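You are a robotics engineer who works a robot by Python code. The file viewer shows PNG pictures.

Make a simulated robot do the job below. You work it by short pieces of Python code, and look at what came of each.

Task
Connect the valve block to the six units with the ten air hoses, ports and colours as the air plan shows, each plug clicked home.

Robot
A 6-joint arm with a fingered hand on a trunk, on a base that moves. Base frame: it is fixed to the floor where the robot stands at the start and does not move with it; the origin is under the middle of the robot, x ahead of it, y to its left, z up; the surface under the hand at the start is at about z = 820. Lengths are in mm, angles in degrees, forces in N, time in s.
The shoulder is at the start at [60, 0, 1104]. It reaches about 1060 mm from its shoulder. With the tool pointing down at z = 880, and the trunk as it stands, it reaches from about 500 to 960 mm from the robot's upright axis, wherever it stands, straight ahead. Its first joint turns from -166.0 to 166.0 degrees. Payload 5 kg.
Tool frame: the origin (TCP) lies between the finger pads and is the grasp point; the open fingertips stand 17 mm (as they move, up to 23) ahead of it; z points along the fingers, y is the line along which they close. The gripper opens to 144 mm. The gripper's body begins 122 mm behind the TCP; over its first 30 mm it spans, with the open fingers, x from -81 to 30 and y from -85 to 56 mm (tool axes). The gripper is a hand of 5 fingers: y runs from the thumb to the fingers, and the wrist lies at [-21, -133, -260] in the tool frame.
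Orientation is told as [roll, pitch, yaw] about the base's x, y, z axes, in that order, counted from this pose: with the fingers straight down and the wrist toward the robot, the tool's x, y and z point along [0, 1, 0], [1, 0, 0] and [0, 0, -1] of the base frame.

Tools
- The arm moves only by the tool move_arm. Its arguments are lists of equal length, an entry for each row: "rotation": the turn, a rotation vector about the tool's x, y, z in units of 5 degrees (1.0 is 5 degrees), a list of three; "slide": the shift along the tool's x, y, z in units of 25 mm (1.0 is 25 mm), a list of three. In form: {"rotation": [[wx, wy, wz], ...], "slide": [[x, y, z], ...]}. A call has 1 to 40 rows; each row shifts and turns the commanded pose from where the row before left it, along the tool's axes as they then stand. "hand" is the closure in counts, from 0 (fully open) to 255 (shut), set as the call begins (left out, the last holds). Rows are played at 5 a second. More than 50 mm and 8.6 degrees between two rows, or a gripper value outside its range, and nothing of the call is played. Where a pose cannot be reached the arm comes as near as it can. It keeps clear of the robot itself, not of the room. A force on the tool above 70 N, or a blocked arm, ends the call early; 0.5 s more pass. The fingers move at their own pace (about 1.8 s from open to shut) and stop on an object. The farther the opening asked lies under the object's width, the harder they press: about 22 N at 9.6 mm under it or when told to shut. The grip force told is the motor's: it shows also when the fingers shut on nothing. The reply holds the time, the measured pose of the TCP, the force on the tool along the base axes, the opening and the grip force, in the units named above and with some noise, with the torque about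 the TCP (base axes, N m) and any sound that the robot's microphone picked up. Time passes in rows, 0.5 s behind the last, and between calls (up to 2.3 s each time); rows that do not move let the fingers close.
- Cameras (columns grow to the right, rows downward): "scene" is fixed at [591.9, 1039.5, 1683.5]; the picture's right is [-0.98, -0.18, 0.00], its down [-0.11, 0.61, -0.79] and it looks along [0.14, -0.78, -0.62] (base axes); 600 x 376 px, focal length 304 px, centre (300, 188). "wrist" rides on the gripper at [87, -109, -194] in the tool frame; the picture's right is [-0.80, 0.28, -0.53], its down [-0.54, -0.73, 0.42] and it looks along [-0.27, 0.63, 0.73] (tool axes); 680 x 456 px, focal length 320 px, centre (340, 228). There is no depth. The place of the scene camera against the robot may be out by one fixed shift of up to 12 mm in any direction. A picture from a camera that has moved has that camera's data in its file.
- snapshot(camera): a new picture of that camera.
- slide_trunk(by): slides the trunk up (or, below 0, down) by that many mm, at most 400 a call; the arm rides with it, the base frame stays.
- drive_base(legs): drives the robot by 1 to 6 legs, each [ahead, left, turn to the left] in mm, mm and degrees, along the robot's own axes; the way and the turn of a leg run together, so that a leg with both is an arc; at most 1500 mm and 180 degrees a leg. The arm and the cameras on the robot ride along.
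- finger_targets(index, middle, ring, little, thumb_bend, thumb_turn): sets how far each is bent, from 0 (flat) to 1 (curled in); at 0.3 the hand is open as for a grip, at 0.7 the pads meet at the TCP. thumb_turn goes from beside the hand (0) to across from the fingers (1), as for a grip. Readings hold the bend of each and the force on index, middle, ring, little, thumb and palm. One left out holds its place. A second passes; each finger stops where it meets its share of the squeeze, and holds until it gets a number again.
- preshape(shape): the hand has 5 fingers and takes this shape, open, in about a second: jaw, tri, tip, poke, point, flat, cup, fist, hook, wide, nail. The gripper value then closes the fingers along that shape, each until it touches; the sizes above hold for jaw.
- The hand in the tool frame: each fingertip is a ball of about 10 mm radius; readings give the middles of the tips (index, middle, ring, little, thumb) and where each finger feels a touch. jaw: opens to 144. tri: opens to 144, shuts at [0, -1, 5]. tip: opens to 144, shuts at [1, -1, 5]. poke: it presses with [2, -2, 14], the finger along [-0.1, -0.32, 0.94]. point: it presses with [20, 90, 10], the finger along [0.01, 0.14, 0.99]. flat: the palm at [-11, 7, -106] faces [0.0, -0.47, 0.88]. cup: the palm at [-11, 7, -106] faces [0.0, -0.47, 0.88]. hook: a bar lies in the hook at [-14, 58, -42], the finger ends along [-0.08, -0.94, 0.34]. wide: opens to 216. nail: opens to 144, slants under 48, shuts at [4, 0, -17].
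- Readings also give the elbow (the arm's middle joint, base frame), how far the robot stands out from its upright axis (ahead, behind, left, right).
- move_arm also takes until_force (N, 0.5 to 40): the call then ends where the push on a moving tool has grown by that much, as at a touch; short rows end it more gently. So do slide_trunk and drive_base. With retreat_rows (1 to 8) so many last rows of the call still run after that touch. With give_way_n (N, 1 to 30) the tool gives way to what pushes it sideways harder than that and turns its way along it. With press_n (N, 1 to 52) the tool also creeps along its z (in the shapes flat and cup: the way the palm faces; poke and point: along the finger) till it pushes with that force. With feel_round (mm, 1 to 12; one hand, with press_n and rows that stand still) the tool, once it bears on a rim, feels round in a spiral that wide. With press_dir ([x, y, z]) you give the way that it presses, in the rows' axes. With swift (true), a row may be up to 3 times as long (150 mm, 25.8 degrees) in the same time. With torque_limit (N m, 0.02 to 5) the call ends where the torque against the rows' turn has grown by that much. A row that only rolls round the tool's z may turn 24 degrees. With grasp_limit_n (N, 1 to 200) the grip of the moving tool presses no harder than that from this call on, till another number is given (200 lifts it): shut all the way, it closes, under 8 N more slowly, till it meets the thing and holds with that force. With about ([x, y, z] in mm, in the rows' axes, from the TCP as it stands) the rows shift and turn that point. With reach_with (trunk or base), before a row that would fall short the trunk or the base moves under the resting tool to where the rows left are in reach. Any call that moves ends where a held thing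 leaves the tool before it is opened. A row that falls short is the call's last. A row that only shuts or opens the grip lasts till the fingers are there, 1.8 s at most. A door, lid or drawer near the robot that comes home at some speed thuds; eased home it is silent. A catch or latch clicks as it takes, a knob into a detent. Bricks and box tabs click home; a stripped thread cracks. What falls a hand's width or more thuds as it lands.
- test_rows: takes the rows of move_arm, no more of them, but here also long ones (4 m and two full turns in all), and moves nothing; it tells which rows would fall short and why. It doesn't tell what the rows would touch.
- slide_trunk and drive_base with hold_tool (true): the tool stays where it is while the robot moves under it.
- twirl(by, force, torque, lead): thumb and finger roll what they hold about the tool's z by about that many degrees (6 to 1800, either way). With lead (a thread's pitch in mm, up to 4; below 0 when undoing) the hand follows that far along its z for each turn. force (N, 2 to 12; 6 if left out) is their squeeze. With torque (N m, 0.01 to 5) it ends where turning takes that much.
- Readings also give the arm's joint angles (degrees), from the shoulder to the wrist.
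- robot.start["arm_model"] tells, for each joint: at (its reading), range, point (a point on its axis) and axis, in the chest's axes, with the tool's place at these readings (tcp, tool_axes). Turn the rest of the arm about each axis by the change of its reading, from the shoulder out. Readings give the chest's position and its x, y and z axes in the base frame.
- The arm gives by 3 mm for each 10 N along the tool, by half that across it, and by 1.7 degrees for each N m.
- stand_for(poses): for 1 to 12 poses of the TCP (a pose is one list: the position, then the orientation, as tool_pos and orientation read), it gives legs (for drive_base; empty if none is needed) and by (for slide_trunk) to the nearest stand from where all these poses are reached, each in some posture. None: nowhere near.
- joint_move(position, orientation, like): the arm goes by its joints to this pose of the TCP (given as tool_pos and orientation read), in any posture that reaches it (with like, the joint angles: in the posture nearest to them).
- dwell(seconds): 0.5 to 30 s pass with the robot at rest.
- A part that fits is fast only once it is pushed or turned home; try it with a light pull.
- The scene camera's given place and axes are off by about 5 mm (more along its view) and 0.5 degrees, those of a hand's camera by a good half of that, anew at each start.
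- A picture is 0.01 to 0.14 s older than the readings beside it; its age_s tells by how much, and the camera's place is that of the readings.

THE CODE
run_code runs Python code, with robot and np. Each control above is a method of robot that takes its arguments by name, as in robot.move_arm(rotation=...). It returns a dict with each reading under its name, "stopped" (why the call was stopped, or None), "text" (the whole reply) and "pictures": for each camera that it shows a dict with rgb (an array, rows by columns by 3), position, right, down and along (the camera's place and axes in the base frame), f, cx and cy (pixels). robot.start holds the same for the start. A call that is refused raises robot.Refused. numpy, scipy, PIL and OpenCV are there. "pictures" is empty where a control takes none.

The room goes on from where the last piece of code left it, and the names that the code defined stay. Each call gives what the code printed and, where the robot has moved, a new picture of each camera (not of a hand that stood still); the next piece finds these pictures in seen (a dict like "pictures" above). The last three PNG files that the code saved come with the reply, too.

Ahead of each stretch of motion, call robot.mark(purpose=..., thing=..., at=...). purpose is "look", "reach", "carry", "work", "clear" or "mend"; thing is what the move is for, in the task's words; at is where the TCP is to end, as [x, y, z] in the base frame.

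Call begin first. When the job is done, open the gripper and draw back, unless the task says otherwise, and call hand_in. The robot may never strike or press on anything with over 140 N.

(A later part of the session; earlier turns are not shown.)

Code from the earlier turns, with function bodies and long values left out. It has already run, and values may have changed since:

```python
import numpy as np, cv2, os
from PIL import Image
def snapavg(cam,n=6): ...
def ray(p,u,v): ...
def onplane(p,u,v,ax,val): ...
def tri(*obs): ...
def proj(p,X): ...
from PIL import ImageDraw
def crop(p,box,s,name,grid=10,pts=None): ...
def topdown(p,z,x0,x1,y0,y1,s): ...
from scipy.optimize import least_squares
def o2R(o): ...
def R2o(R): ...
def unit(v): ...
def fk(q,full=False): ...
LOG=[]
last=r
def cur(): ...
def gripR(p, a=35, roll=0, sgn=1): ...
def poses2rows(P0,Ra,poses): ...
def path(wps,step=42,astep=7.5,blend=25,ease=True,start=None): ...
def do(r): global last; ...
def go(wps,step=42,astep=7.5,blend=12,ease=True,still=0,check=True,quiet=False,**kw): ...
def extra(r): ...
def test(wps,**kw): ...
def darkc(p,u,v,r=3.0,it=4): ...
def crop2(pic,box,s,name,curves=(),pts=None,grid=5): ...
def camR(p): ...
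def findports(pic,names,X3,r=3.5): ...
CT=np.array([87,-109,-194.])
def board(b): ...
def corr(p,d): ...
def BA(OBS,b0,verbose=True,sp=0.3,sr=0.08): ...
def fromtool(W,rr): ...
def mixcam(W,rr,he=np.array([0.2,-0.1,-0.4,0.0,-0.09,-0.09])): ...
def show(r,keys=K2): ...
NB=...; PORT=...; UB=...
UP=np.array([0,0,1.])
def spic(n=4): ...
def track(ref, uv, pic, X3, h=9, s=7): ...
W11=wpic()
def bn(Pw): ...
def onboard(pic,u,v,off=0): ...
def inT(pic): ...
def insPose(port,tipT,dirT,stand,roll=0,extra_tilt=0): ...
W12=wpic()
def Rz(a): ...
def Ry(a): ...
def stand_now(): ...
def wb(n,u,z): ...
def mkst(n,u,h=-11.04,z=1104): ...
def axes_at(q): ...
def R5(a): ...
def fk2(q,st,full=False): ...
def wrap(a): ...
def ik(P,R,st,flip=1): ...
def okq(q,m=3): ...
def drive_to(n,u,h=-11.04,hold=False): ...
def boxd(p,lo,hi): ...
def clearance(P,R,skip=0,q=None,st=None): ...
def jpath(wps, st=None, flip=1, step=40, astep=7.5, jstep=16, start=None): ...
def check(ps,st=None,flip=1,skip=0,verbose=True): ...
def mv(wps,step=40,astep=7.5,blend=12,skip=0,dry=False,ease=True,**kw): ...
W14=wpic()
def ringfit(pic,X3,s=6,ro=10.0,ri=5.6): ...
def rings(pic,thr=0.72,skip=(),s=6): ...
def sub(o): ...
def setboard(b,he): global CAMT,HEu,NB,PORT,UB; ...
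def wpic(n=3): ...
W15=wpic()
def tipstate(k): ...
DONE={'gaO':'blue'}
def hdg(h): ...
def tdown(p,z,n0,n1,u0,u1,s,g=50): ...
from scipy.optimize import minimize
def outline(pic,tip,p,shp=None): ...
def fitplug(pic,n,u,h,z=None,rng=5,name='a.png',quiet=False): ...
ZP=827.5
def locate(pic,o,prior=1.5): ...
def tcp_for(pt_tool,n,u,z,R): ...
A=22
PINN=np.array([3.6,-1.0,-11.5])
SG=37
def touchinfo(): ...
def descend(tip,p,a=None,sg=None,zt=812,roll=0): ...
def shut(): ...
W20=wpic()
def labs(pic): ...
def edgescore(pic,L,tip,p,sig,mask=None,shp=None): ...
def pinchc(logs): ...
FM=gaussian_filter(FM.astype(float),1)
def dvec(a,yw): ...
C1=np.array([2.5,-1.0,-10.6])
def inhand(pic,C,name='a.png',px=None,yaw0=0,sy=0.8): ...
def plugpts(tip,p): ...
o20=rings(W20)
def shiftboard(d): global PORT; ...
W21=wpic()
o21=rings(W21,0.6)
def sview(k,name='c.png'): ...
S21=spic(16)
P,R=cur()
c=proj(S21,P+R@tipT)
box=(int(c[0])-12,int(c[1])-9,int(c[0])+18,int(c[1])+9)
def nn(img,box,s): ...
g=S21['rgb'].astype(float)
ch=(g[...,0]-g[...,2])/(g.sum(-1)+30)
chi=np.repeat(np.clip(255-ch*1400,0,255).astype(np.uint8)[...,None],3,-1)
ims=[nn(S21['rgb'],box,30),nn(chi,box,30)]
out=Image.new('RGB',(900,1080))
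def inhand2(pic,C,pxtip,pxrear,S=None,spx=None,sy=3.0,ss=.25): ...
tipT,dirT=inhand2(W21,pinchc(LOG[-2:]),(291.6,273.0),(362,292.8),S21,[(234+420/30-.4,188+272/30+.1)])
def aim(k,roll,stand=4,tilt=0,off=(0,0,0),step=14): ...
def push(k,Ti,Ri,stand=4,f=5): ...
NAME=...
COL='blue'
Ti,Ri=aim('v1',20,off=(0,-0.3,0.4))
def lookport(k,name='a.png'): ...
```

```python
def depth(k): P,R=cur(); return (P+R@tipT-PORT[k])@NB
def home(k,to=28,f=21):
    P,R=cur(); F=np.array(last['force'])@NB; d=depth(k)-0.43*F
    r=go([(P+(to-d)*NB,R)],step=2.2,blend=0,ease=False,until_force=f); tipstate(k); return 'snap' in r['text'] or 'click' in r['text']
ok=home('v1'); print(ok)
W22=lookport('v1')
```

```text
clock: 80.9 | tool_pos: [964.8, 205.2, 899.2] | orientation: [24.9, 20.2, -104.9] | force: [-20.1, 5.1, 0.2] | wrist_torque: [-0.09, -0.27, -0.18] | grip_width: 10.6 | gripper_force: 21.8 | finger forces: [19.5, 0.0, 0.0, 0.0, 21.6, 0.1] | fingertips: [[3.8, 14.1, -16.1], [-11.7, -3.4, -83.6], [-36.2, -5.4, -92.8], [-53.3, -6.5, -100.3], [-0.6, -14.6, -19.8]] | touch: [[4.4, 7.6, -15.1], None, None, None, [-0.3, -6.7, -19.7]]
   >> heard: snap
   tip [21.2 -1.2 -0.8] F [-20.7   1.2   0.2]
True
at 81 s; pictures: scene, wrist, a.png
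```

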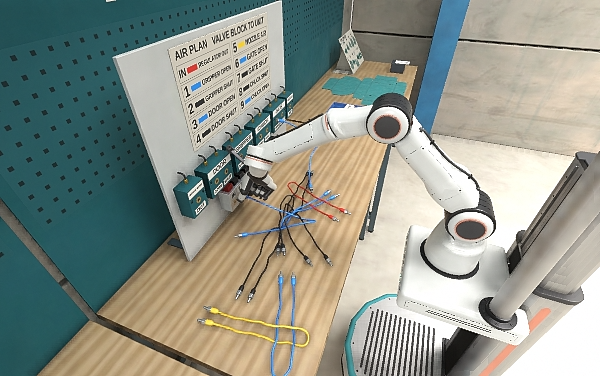

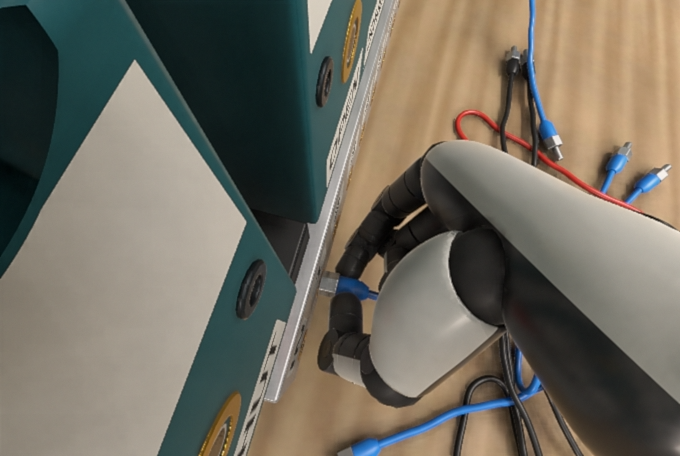

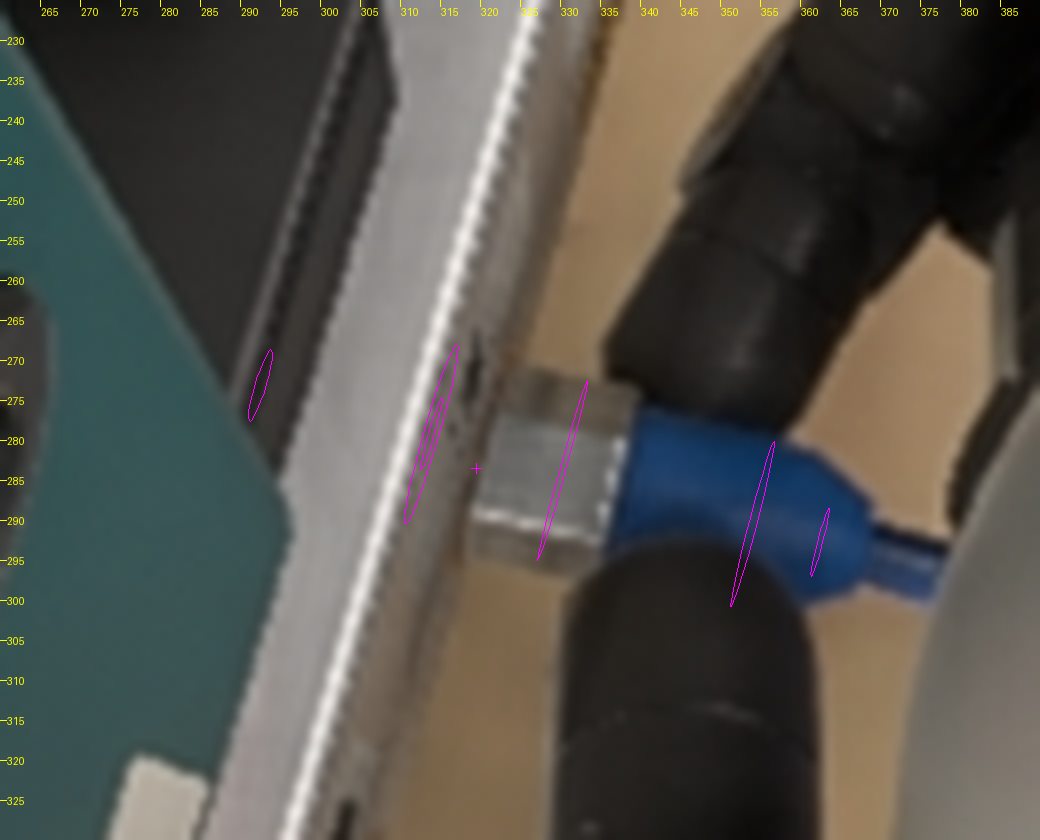

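```python
def pull(k,back=None):
    P,R=cur(); F=np.array(last['force'])@NB; b=back or (6-F)*0.47
    r=go([(P-b*NB,R)],step=4.5,blend=0,ease=False,still=2,quiet=True); f=np.array(r['mean force'])@NB; tipstate(k); print('   pull holds' if f>2.5 else '   PULL ?',round(f,1)); return f>2.5
def release(k,hand=208,up=55,back=45):
    P,R=cur(); a=R.T@NB; hv=R@unit([a[2],0,-a[0]])
    robot.mark(purpose='clear',thing=f'{COL} hose plug in {NAME[k]}',at=(P+up*hv-back*NB).round().tolist())
    r=go([(P-1*NB,R)],blend=0,hand=hand,still=1,quiet=True); print('   open',r['grip_width'],r['finger forces'],r['force'])
    P,R=cur(); DONE[k]=COL
    return [(P+22*hv-4*NB,R),(P+up*hv-back*NB,R)]
def overview(W=None,n0=-500,n1=60,u0=-350,u1=880,name='a.png'):
    S=spic(6); tdown(S,826,n0,n1,u0,u1,1500/(u1-u0)).save(name); return S
if pull('v1'):
    w=release('v1'); r=mv(w,step=22,quiet=True)
    robot.mark(purpose='reach',thing='black hose plug',at=wb(-250,450,816).round().tolist())
    Rv=gripR(hdg(100),22)
    r=mv([(wb(-235,360,1010),gripR(hdg(60),15,10),'o'),(wb(-260,400,930),Rv,'o')],hand=125); print(r['joint angles'])
    W23=wpic(); o23=rings(W23); print(locate(W23,o23)); S23=overview()
    tdown(W23,827.5,-460,0,200,720,2.4,g=20).save('b.png')
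```

```text
tip [19.2 -0.9  0.3] F [ 6.4  0.4 -2.8]
   pull holds 6.4
   open 27.7 [0.1, 0.1, 0.0, 0.0, 0.0, 0.1] [0.1, -0.3, 0.1]
CHECK True 5 rows; qmin [ -2.  28.   0.  86. -44.  49. 113.] qmax [ -1.  37.   0.  95. -43.  49. 116.] dq 3.0 clear (np.float64(11.4), ('block', 1)) row 0
CHECK True 17 rows; qmin [ -0.   0.   0.  96. -41.  33. -88.] qmax [ 16.  26.   0. 128.  61.  47. 109.] dq 19.0 clear (np.float64(64.8), ('block', 1)) row 0
clock: 89.9 | tool_pos: [732.9, 309.8, 932.1] | orientation: [21.7, 0.1, -0.7] | force: [0.0, 0.3, 0.3] | wrist_torque: [0.02, -0.02, -0.02] | grip_width: 71.5 | gripper_force: 0.1 | finger forces: [0.1, 0.0, 0.0, 0.0, 0.0, 0.0] | fingertips: [[-0.3, 45.7, 5.4], [-13.0, -5.2, -66.7], [-34.8, -10.2, -78.9], [-52.4, -12.8, -87.2], [0.7, -47.7, 3.4]]
[15.5, 10.0, 0.0, 128.2, 60.3, 39.7, -87.3]
    grO [ 0.2 -0.5] 0.9
[0.09 0.08 0.34]
at 90 s; pictures: scene, wrist, a.png, b.png
```

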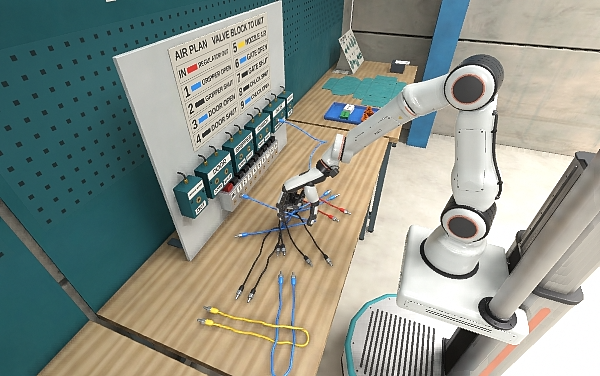

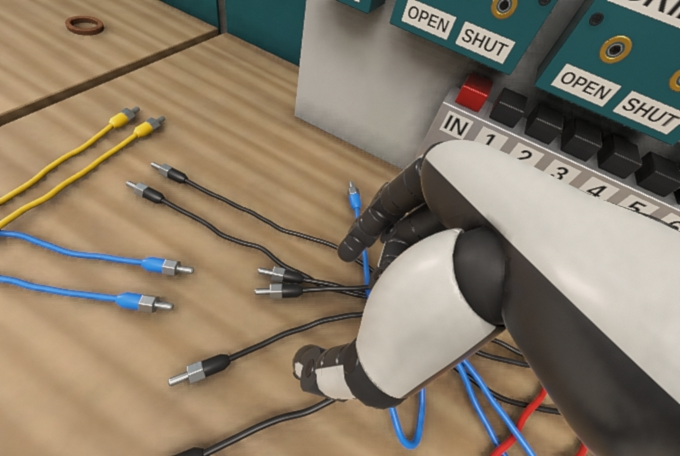

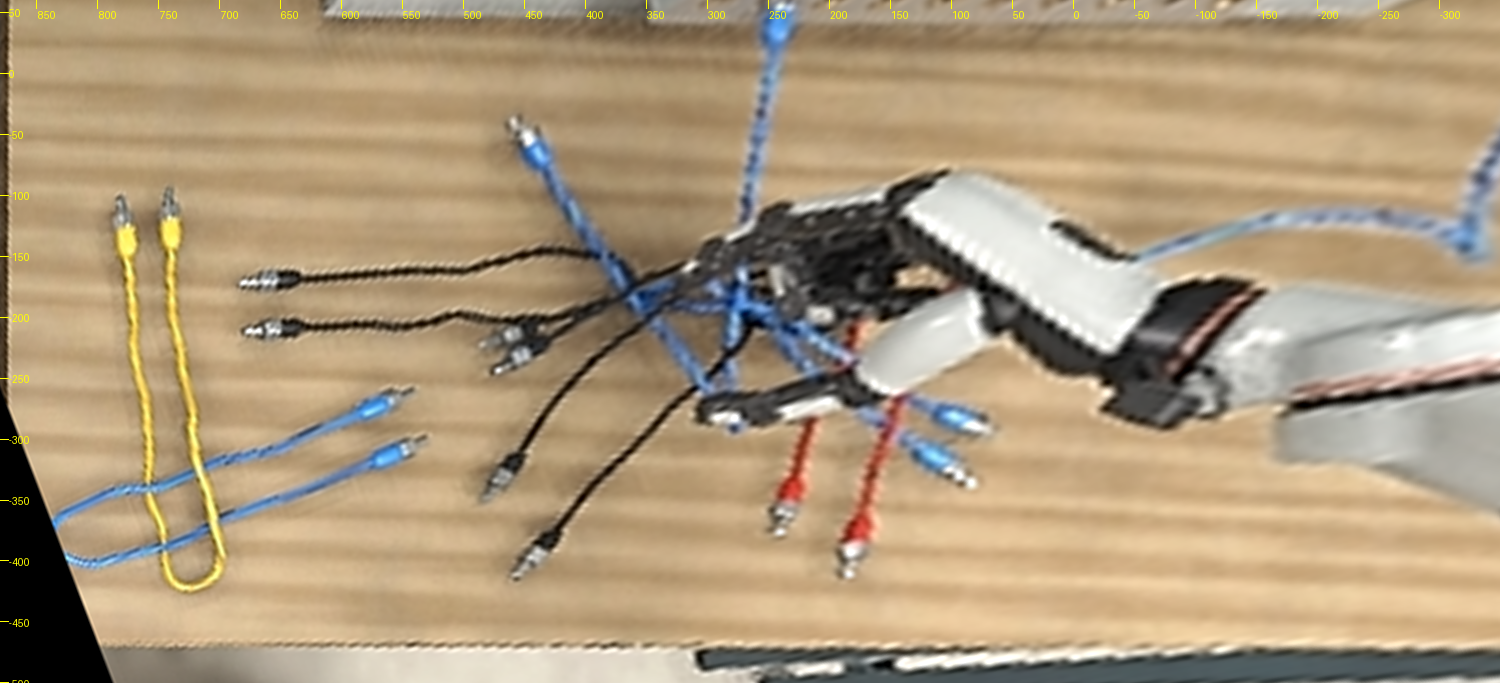

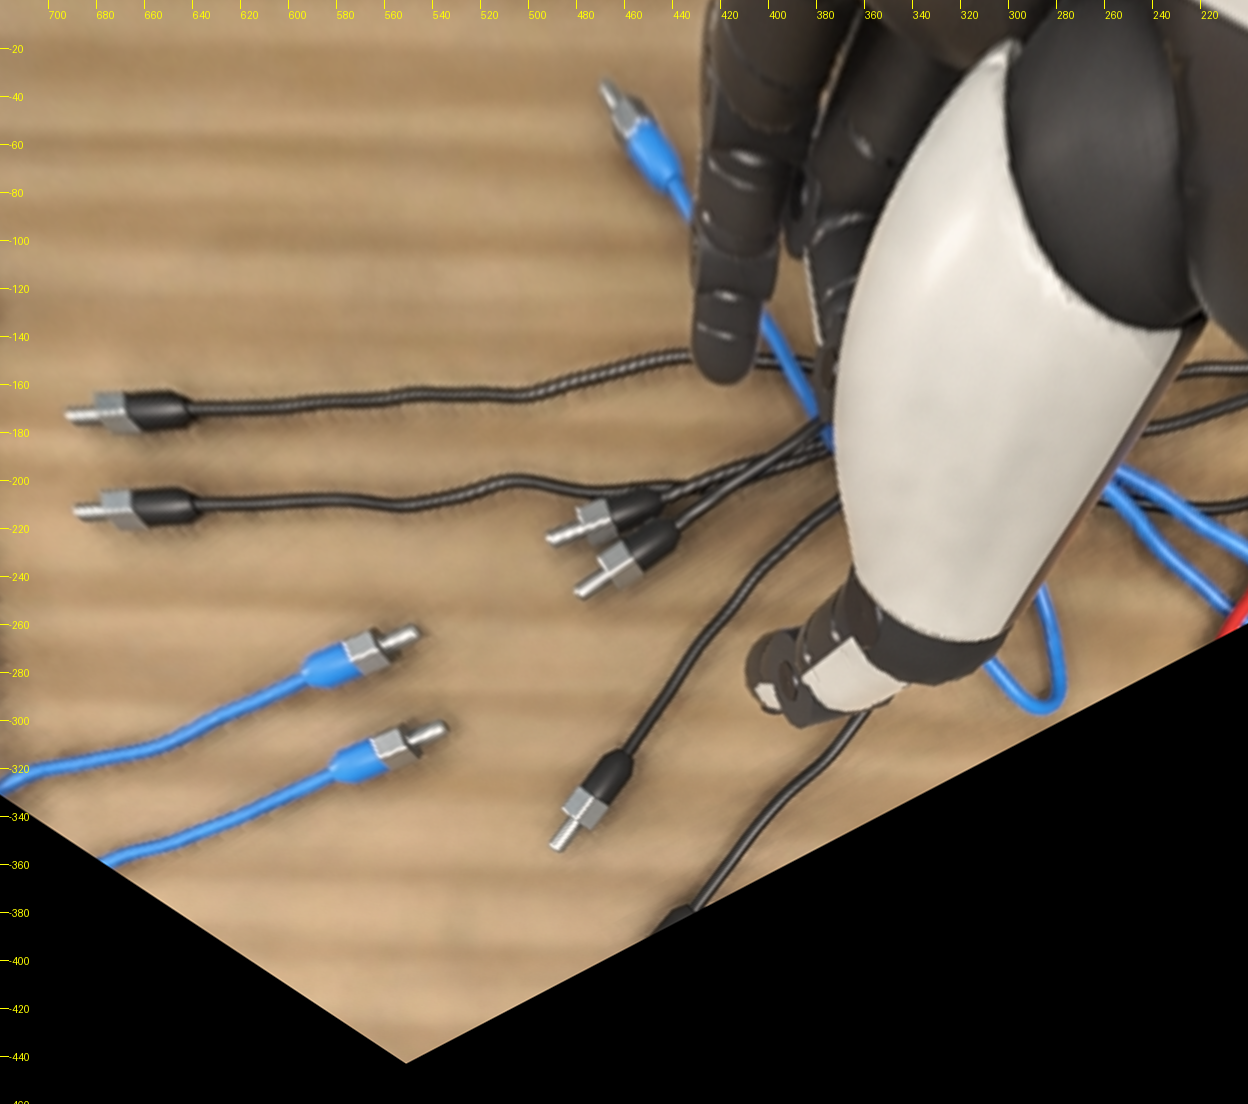

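```python
COL='black'
t_,p_=fitplug(W23,-334,477,143,name=None)
def hover(tip,p,h=24,hand=208,a=None,sg=None,via=(),step=35):
    Rg=gripR(p,a or A); T=tip-(sg or SG)*p-Rg@PINN
    robot.mark(purpose='reach',thing=f'{COL} hose plug',at=T.round().tolist())
    return mv(list(via)+[(T+[0,0,h+22],Rg,'o'),(T+[0,0,h],Rg)],hand=hand,step=step,blend=8,still=1,quiet=True)
def refit(tip,p,name='a.png',**kw):
    W=wpic(); m=bn(tip-26*p); h=np.degrees(np.arctan2(p@UB,p@NB)); t,q=fitplug(W,m[0],m[1],h,name=name,**kw); return W,t,q
A=21; SG=37
hover(t_,p_); W24,t_,p_=refit(t_,p_)
```

```text
plug middle n,u,heading [-332.9  474.5  145. ] score 10.66
CHECK True 8 rows; qmin [   9.   11.    0.  119.   41.   42. -119.] qmax [ 15.  28.   0. 128.  58.  61. -90.] dq 5.0 clear (np.float64(24.3), ('table', 1)) row 7
plug middle n,u,heading [-332.9  473.3  139.5] score 9.54
at 92 s; pictures: scene, wrist, a.png
```

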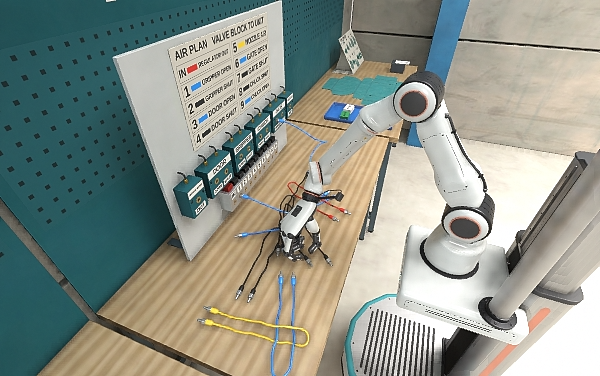

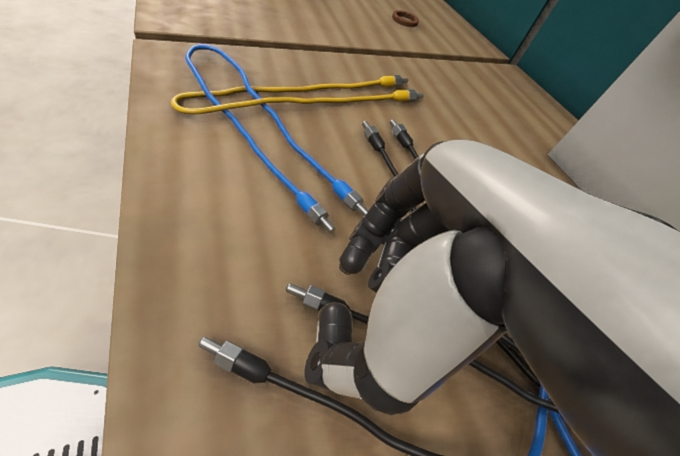

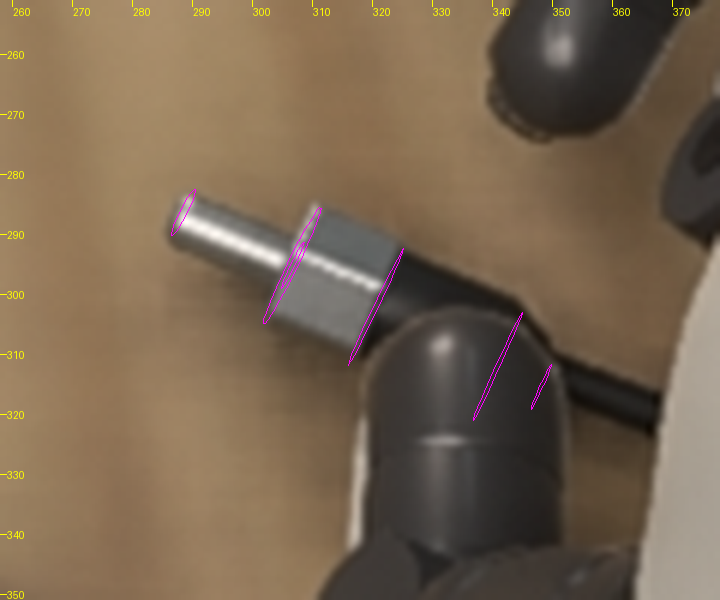

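```python
def bypx(pic,a,b,z=None):
    t=onplane(pic,*a,2,z or ZP); r_=onplane(pic,*b,2,z or ZP); p=unit(t-r_); print('by pixels: middle',bn(t-26*p).round(1),'heading',round(np.degrees(np.arctan2(p@UB,p@NB)),1),'len',round(np.linalg.norm(t-r_),1)); return t,p
def pick(tip,p,dest,lift=45,dl=(0,0),**kw):
    r=descend(tip,p,**kw)
    if not(max(r['finger forces'][1:4])<0.5 and cur()[0][2]<818.5): print('NOT DOWN'); return None
    shut(); P,R=cur()
    robot.mark(purpose='carry',thing=f'{COL} hose plug to {NAME[dest]}',at=(PORT[dest]-20*NB-10*UP).round().tolist())
    r=go([(P+[0,0,8],R),(P+[0,0,lift]+dl[0]*NB+dl[1]*UB,R)],step=12,blend=0); return r
t_,p_=bypx(W24,(287.3,286.5),(350,313.8))
r=pick(t_,p_,'v2')
W25=wpic(); tipT,dirT=inhand(W25,pinchc(LOG[-1:]))
```

```text
by pixels: middle [-332.6  474.   827.5] heading 142.2 len 51.9
clock: 94.3 | tool_pos: [682.9, 392.0, 814.3] | orientation: [21.1, 0.2, 41.3] | force: [0.3, 0.6, 1.4] | wrist_torque: [-0.01, 0.03, -0.01] | grip_width: 26.3 | gripper_force: 0.1 | finger forces: [0.6, 0.1, 0.0, 0.0, 0.2, 0.0] | fingertips: [[2.8, 24.5, -16.3], [-11.9, -4.8, -66.0], [-34.8, -10.2, -78.9], [-52.4, -12.8, -87.2], [2.7, -25.6, -17.9]] | touch: [[-3.7, 16.4, -7.2], None, None, None, None]
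   >> stopped in row 4: the force on the tool changed by as much as was asked; the commanded pose now lies on the row's line, as far along as the tool got
   touch at [[-310.0, 480.0, 820.0], None, None, None, None]
clock: 96.4 | tool_pos: [682.2, 391.4, 813.2] | orientation: [21.1, 0.1, 41.3] | force: [0.5, 0.3, 1.6] | mean force: [0.01, 0.06, 1.39] | wrist_torque: [0.03, -0.05, 0.04] | grip_width: 10.5 | gripper_force: 9.9 | finger forces: [14.8, 0.0, 0.0, 0.0, 13.0, 0.0] | fingertips: [[3.5, 13.2, -15.2], [-11.6, -4.7, -81.8], [-35.8, -8.5, -91.7], [-51.9, -7.9, -99.6], [3.0, -16.0, -19.1]] | touch: [[2.5, 8.1, -14.3], None, None, None, [3.7, -7.9, -19.1]]
   touch at [[-318.0, 475.0, 827.0], None, None, None, [-327.0, 462.0, 832.0]]
clock: 98.0 | tool_pos: [682.0, 389.8, 858.4] | orientation: [21.1, 0.2, 41.3] | force: [0.0, -0.3, -0.2] | wrist_torque: [0.05, 0.01, -0.03] | grip_width: 10.1 | gripper_force: 9.8 | finger forces: [7.9, 0.0, 0.0, 0.1, 7.9, 0.0] | fingertips: [[3.5, 13.2, -15.2], [-12.1, -3.2, -84.1], [-34.5, -5.4, -93.2], [-52.9, -6.9, -102.3], [4.2, -17.1, -19.5]] | touch: [[4.1, 6.9, -16.7], None, None, None, [4.0, -8.1, -19.4]]
in hand: tip [35.5 -0.7 -0.5] station,angle,yaw,dy,dz [36.  29.6 -0.3  0.1 -0.2] C [  4.   -0.6 -18. ] score 7.43 px [295.  273.4] [365.4 294.4]
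at 98 s; pictures: scene, wrist, a.png
```

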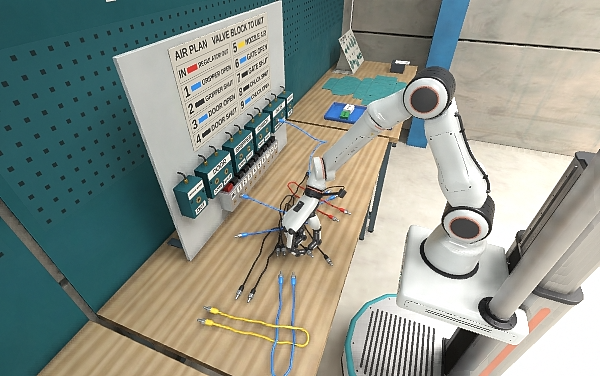

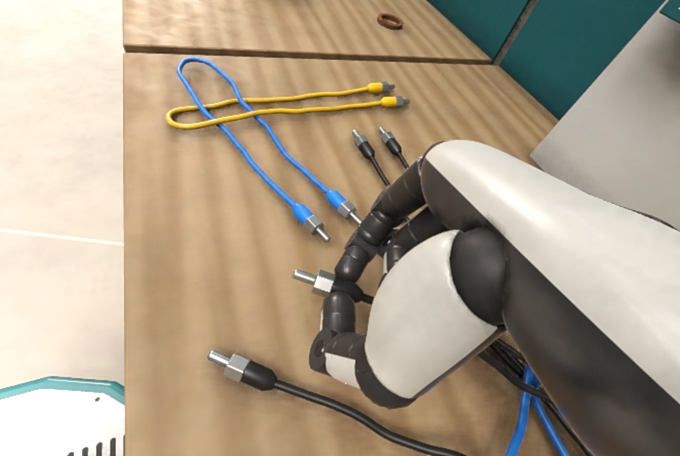

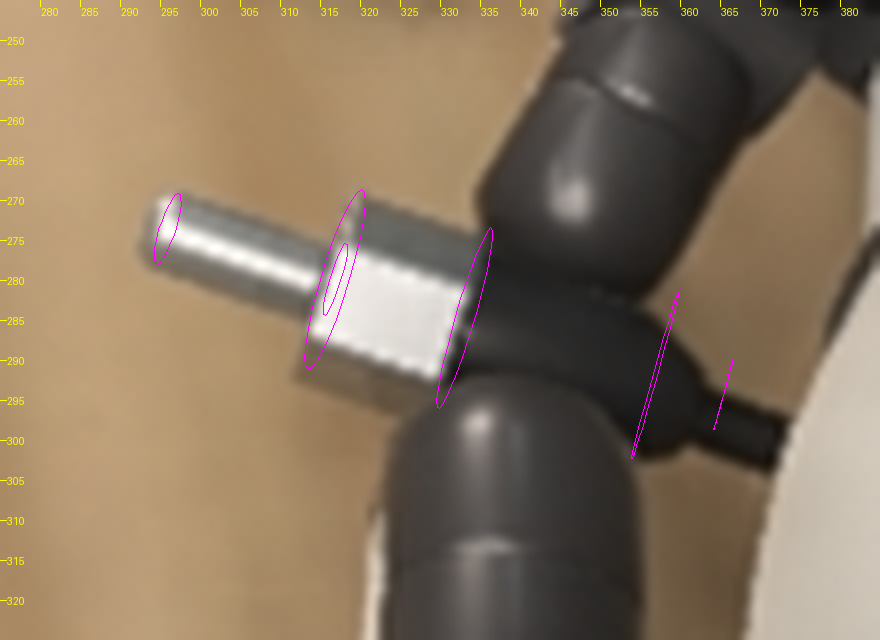

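```python
def inhand2(pic,C,pxtip,pxrear,S=None,spx=None,sy=2.5,ss=.25,yaw0=-3):
    q=inT(pic); P,R=pic['P'],pic['R']
    def pose(x):
        d=dvec(x[1],x[2]); return C+np.array([0,x[3],0])+x[4]*np.array([-d[2],0,d[0]])+x[0]*d,d
    def f(x):
        t,d=pose(x); o=np.r_[(proj(q,t)-pxtip)/.3,(proj(q,t-51*d)-pxrear)/np.array([2,.5]),(x[2]-yaw0)/sy,x[3]/.7,x[4]/1.2]
        if S is not None:
            a,b=proj(S,P+R@t),proj(S,P+R@(t-20*d)); e=unit(b-a)
            o=np.r_[o,[((np.array(s)-a)@[-e[1],e[0]])/ss for s in spx]]
        return o
    s=least_squares(f,[37,20,0,0,0]); t,d=pose(s.x); print('in hand: tip',t.round(1),'station,angle,yaw,dy,dz',s.x.round(1),'res',s.fun.round(1)); return t,d
tipT,dirT=inhand2(W25,pinchc(LOG[-1:]),(293.3,273),(363,296.3))
def plugpose(n,u,z,h,roll=0,pitch=0):
    p=hdg(h)*np.cos(np.radians(pitch))+UP*np.sin(np.radians(pitch)); a=np.degrees(np.arctan2(dirT[2],dirT[0]))
    R=gripR(p,a,roll); return wb(n,u,z)-R@np.array([4,0,-17.]),R
def standview(k,yaw0=-3):
    W=wpic(); o=rings(W,0.65,skip=DONE); d=locate(W,o) if o else np.zeros(3); print('board offset',d.round(1))
    P,R=cur(); C=pinchc(LOG[-1:])
    t,dd=inhand(W,C,name=None,yaw0=yaw0)
    crop2(inT(W),(245,235,385,325),8,'a.png',plugpts(t,dd),pts=[proj(W,PORT[k])],grid=5)
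    S=spic(12); c=proj(S,P+R@t); box=(int(c[0])-12,int(c[1])-8,int(c[0])+18,int(c[1])+8)
    g=S['rgb'].astype(float); ch=(g[...,0]-g[...,2])/(g.sum(-1)+30); chi=np.repeat(np.clip(255-np.abs(ch)*1400,0,255).astype(np.uint8)[...,None],3,-1)
    out=Image.new('RGB',(750,800))
    for i,im in enumerate([nn(S['rgb'],box,25),nn(chi,box,25)]):
        dr=ImageDraw.Draw(im)
        for cv_ in plugpts(P+R@t,R@dd)[:3]: dr.line([tuple(q) for q in (proj(S,cv_)-box[:2])*25],fill=(255,0,255))
        for kk in PORT:
            q=(proj(S,PORT[kk])-box[:2])*25; dr.ellipse([q[0]-4,q[1]-4,q[0]+4,q[1]+4],outline=(0,255,0))
        out.paste(im,(0,400*i))
    out.save('b.png'); print('scene box',box,'x25; model tip at',((c-box[:2])*25).round(0))
    return W,S,box,d,t,dd
Ti,Ri=insPose(PORT['v2'],tipT,dirT,30,27,0)
r=mv([plugpose(-270,500,930,105)+('o',),plugpose(-160,430,990,50,10)+('o',),plugpose(-110,320,975,12,25)+('o',),(Ti,Ri)],step=26,astep=6.5)
W26,S26,box,dd_,tipT,dirT=standview('v2')
```

```text
in hand: tip [37.6 -3.  -3.9] station,angle,yaw,dy,dz [36.5 21.5 -3.  -0.5  0.9] res [ 0.  -0.1  0.4 -0.3  0.  -0.8  0.7]
CHECK True 26 rows; qmin [  -4.   11.    0.   91.  -29.   25. -114.] qmax [  9.  34.   0. 131.  70.  57.  98.] dq 17.0 clear (np.float64(34.4), ('units', 17)) row 25
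clock: 104.3 | tool_pos: [908.3, 177.1, 899.2] | orientation: [20.1, 27.1, -104.1] | force: [0.2, 0.4, -0.6] | wrist_torque: [0.02, -0.01, -0.02] | grip_width: 8.7 | gripper_force: 10.1 | finger forces: [9.3, 0.0, 0.0, 0.0, 9.6, 0.0] | fingertips: [[3.5, 13.2, -15.2], [-12.1, -3.2, -84.1], [-34.5, -5.4, -93.2], [-52.9, -6.9, -102.3], [4.3, -16.9, -17.9]] | touch: [[5.0, 5.9, -16.2], None, None, None, [3.5, -9.8, -18.0]]
    vIN [-0.2 -1.2] 0.83    v2 [ 0.  -1.5] 0.88    v3 [ 0.  -1.8] 0.85    v4 [ 0.2 -1.8] 0.81    v5 [ 0.2 -2. ] 0.79    v6 [ 0.2 -2. ] 0.76    grO [-2. -6.] 0.8
board offset [ 0.2 -0.9  1.1]
in hand: tip [ 41.1  -3.6 -11.9] station,angle,yaw,dy,dz [37.3  8.4 -2.9  0.2 -0.2] C [  4.2  -2.  -17.1] score 6.83 px [293.7 267.2] [360.3 298. ]
scene box (239, 181, 269, 197) x25; model tip at [319. 208.]
at 104 s; pictures: scene, wrist, a.png, b.png
```

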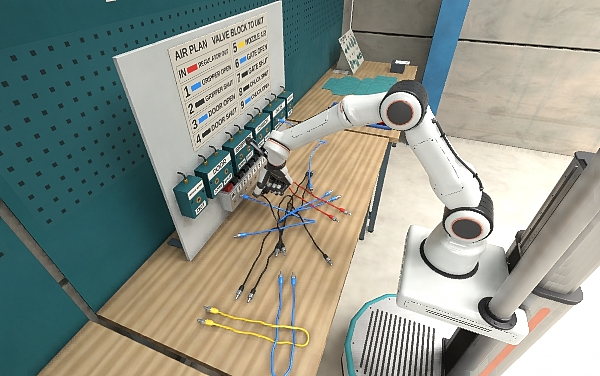

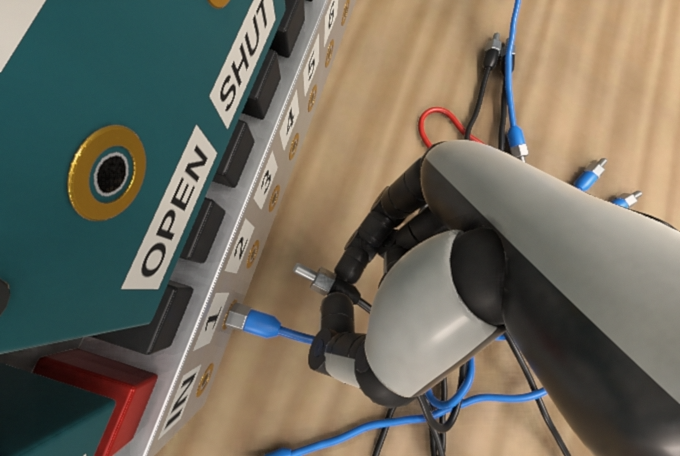

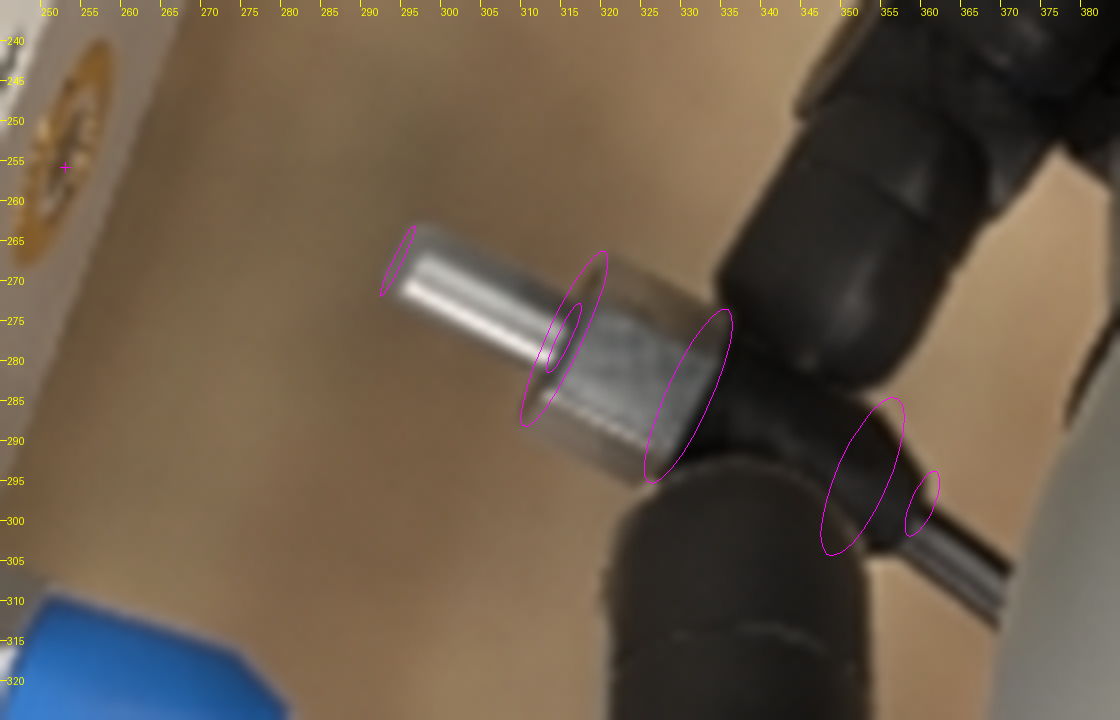

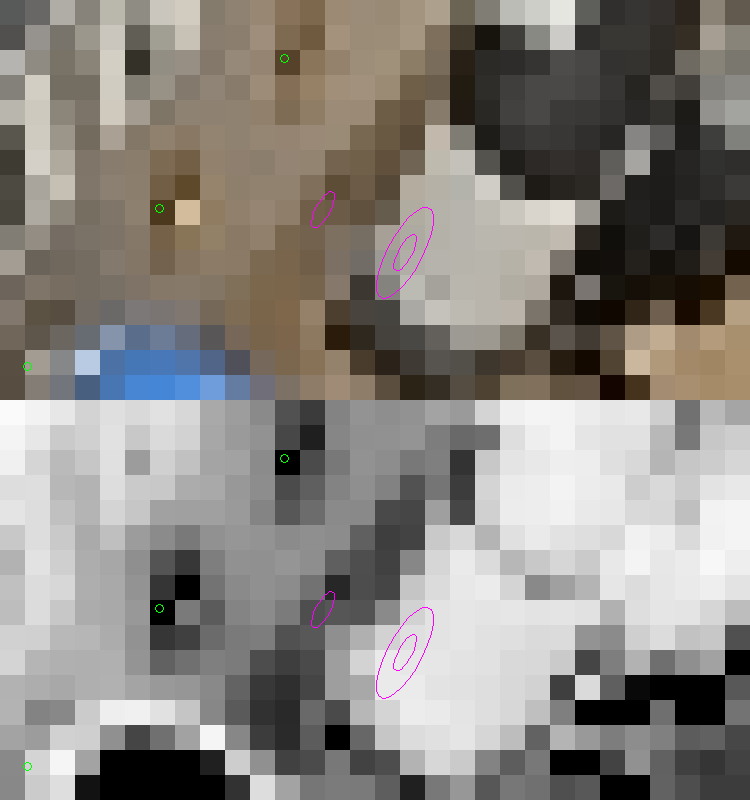

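```python
for sp in([(239+345/25-.35,181+245/25+.12)],[(239+345/25-.35,181+232/25+.12)]):
    t,d=inhand2(W26,pinchc(LOG[-1:]),(294.6,267.3),(358.7,300.6),S26,sp,sy=6,yaw0=0)
    Ti,Ri=insPose(PORT['v2'],t,d,-21,29,0); print(clearance(Ti,Ri,2),bn(Ti+Ri@CT))
crop(S26,(225,160,345,290),8,'a.png')
```

```text
in hand: tip [39.   0.1 -5.8] station,angle,yaw,dy,dz [36.6 16.6  3.8 -0.3  0.9] res [-0.1 -0.1  1.1 -0.1  0.6 -0.5  0.7  0.1]
(np.float64(4.8), ('block', 2)) [   6.13  294.08 1138.3 ]
in hand: tip [39.7 -1.4 -8.5] station,angle,yaw,dy,dz [36.5 12.2  1.4 -0.4  0.9] res [-0.1 -0.1  1.  -0.2  0.2 -0.5  0.8  0.1]
(np.float64(2.7), ('units', 17)) [  25.24  294.82 1135.62]
at 104 s; pictures: a.png
```

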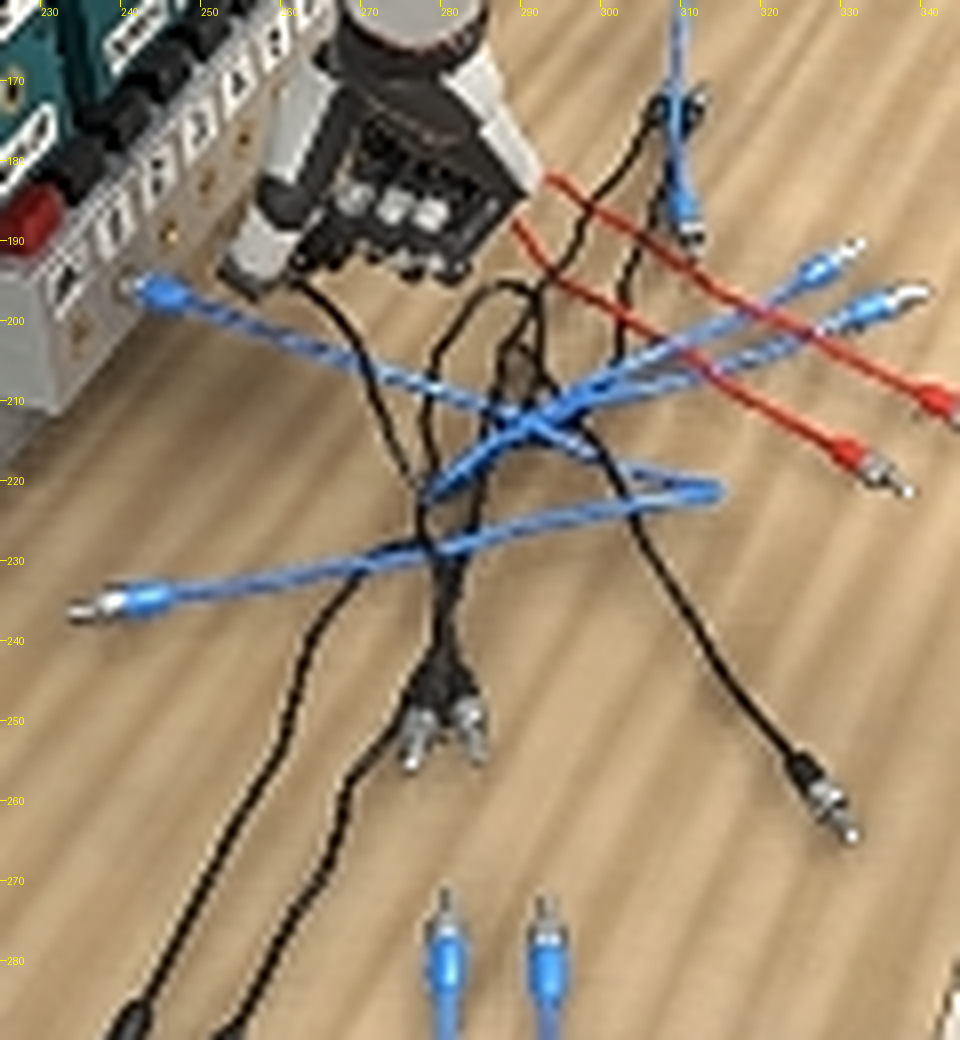

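```python
tipT,dirT=inhand2(W26,pinchc(LOG[-1:]),(294.6,267.3),(358.7,300.6),S26,[(239+345/25-.35,181+242/25+.12)],sy=6,yaw0=0)
Ti,Ri=aim('v2',27,stand=6,tilt=3,off=(0,-0.7,0.6)); show(last)
W27,S27,box,dd_,t,d=standview('v2',yaw0=3)
```

```text
in hand: tip [39.2 -0.2 -6.5] station,angle,yaw,dy,dz [36.6 15.6  3.2 -0.3  0.9] res [-0.1 -0.1  1.1 -0.1  0.5 -0.5  0.7  0.1]
clear at depth (np.float64(4.9), ('units', 17))
   tip [-4.7 -0.5 -0. ] F [0.1 0.9 0.1]
clock: 105.4 | tool_pos: [930.4, 169.9, 898.5] | orientation: [20.1, 26.8, -97.3] | force: [0.3, 0.9, 0.1] | wrist_torque: [0.01, -0.01, -0.03] | grip_width: 9.3 | gripper_force: 9.8 | finger forces: [11.2, 0.1, 0.1, 0.0, 11.5, 0.0] | fingertips: [[5.6, 12.9, -15.6], [-12.1, -3.2, -84.1], [-34.5, -5.4, -93.2], [-52.9, -6.9, -102.3], [4.3, -16.9, -17.9]] | touch: [[5.5, 5.7, -16.1], None, None, None, [3.7, -9.3, -17.4]]
    vIN [ 0. -1.] 0.78    v2 [ 0.2 -1. ] 0.83    v3 [ 0.2 -0.8] 0.83    v4 [ 0.  -0.2] 0.75    v5 [ 0.2 -0.8] 0.76    grO [ 0.2 -2.5] 0.84
board offset [ 0.2 -0.5  0.1]
in hand: tip [39.1  0.  -6.6] station,angle,yaw,dy,dz [36.  16.5  2.9  0.  -0.1] C [  4.6  -1.8 -16.8] score 7.02 px [295. 267.] [361.9 299.4]
scene box (234, 181, 264, 197) x25; model tip at [313. 212.]
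at 105 s; pictures: scene, wrist, a.png, b.png
```

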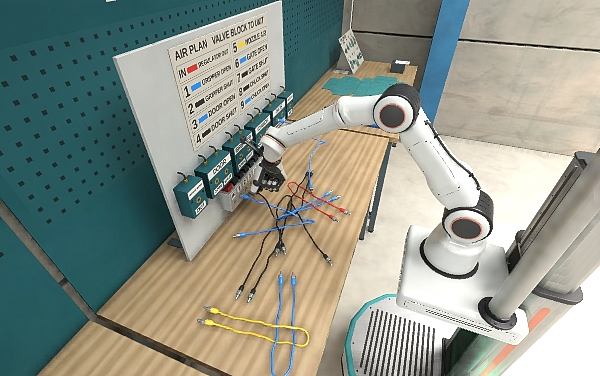

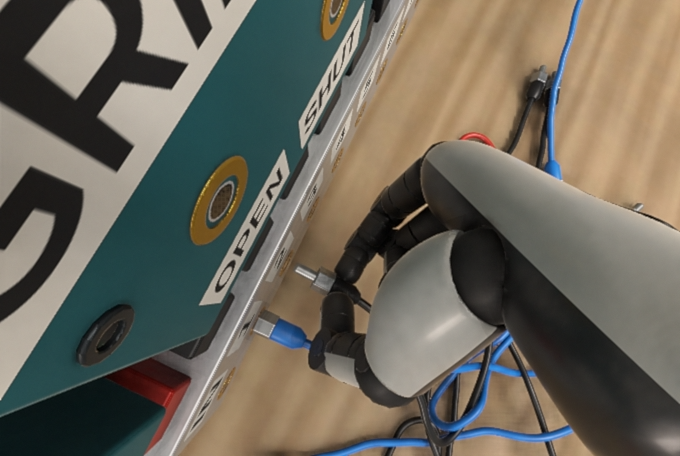

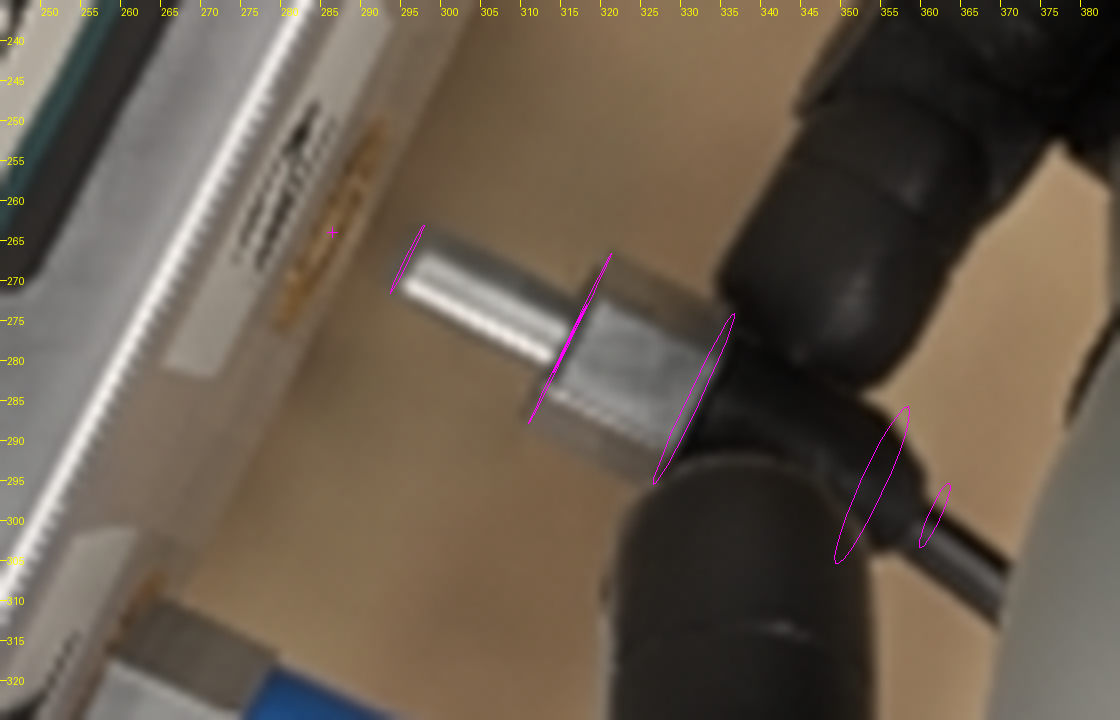

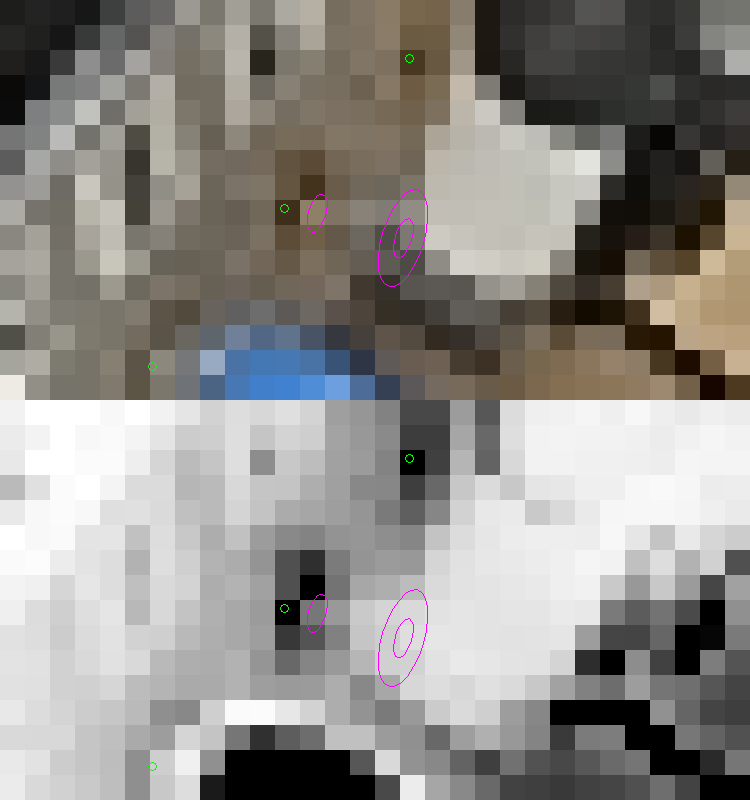

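```python
def insert(k,Ti,Ri,stand=4):
    r=push(k,Ti,Ri,stand,6)
    if depth(k)<5: print('NOT IN'); return False
    return home(k)
ok=insert('v2',Ti,Ri,5); print(ok)
W28=lookport('v2')
```

```text
clock: 107.5 | tool_pos: [943.4, 166.4, 900.7] | orientation: [20.2, 26.8, -97.3] | force: [2.9, -0.2, -1.5] | wrist_torque: [0.02, 0.07, 0.0] | grip_width: 9.0 | gripper_force: 21.9 | finger forces: [18.7, 0.0, 0.0, 0.1, 18.2, 0.1] | fingertips: [[5.6, 12.9, -15.6], [-12.1, -3.2, -84.1], [-34.5, -5.4, -93.2], [-52.9, -6.9, -102.3], [4.3, -16.9, -17.9]] | touch: [[4.5, 7.0, -16.5], None, None, None, [4.3, -8.3, -17.9]]
   >> stopped in row 7: the force on the tool changed by as much as was asked; the commanded pose now lies on the row's line, as far along as the tool got
   tip [ 8.7 -1.5  2.2] F [ 2.9  0.4 -1.5]
clock: 110.2 | tool_pos: [954.2, 164.3, 899.3] | orientation: [20.2, 26.8, -97.4] | force: [2.6, -0.4, -1.7] | wrist_torque: [0.02, 0.11, 0.0] | grip_width: 8.1 | gripper_force: 22.4 | finger forces: [17.4, 0.0, 0.0, 0.0, 16.9, 0.1] | fingertips: [[4.4, 11.7, -17.3], [-12.1, -3.2, -84.1], [-34.5, -5.4, -93.2], [-52.9, -6.9, -102.3], [2.7, -15.6, -19.1]] | touch: [[5.4, 7.2, -16.8], None, None, None, [3.1, -8.3, -19.2]]
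   >> stopped in row 10: the force on the tool changed by as much as was asked; the commanded pose now lies on the row's line, as far along as the tool got
   tip [19.7 -1.6  0.8] F [ 2.6  0.1 -1.7]
False
at 110 s; pictures: scene, wrist, a.png
```

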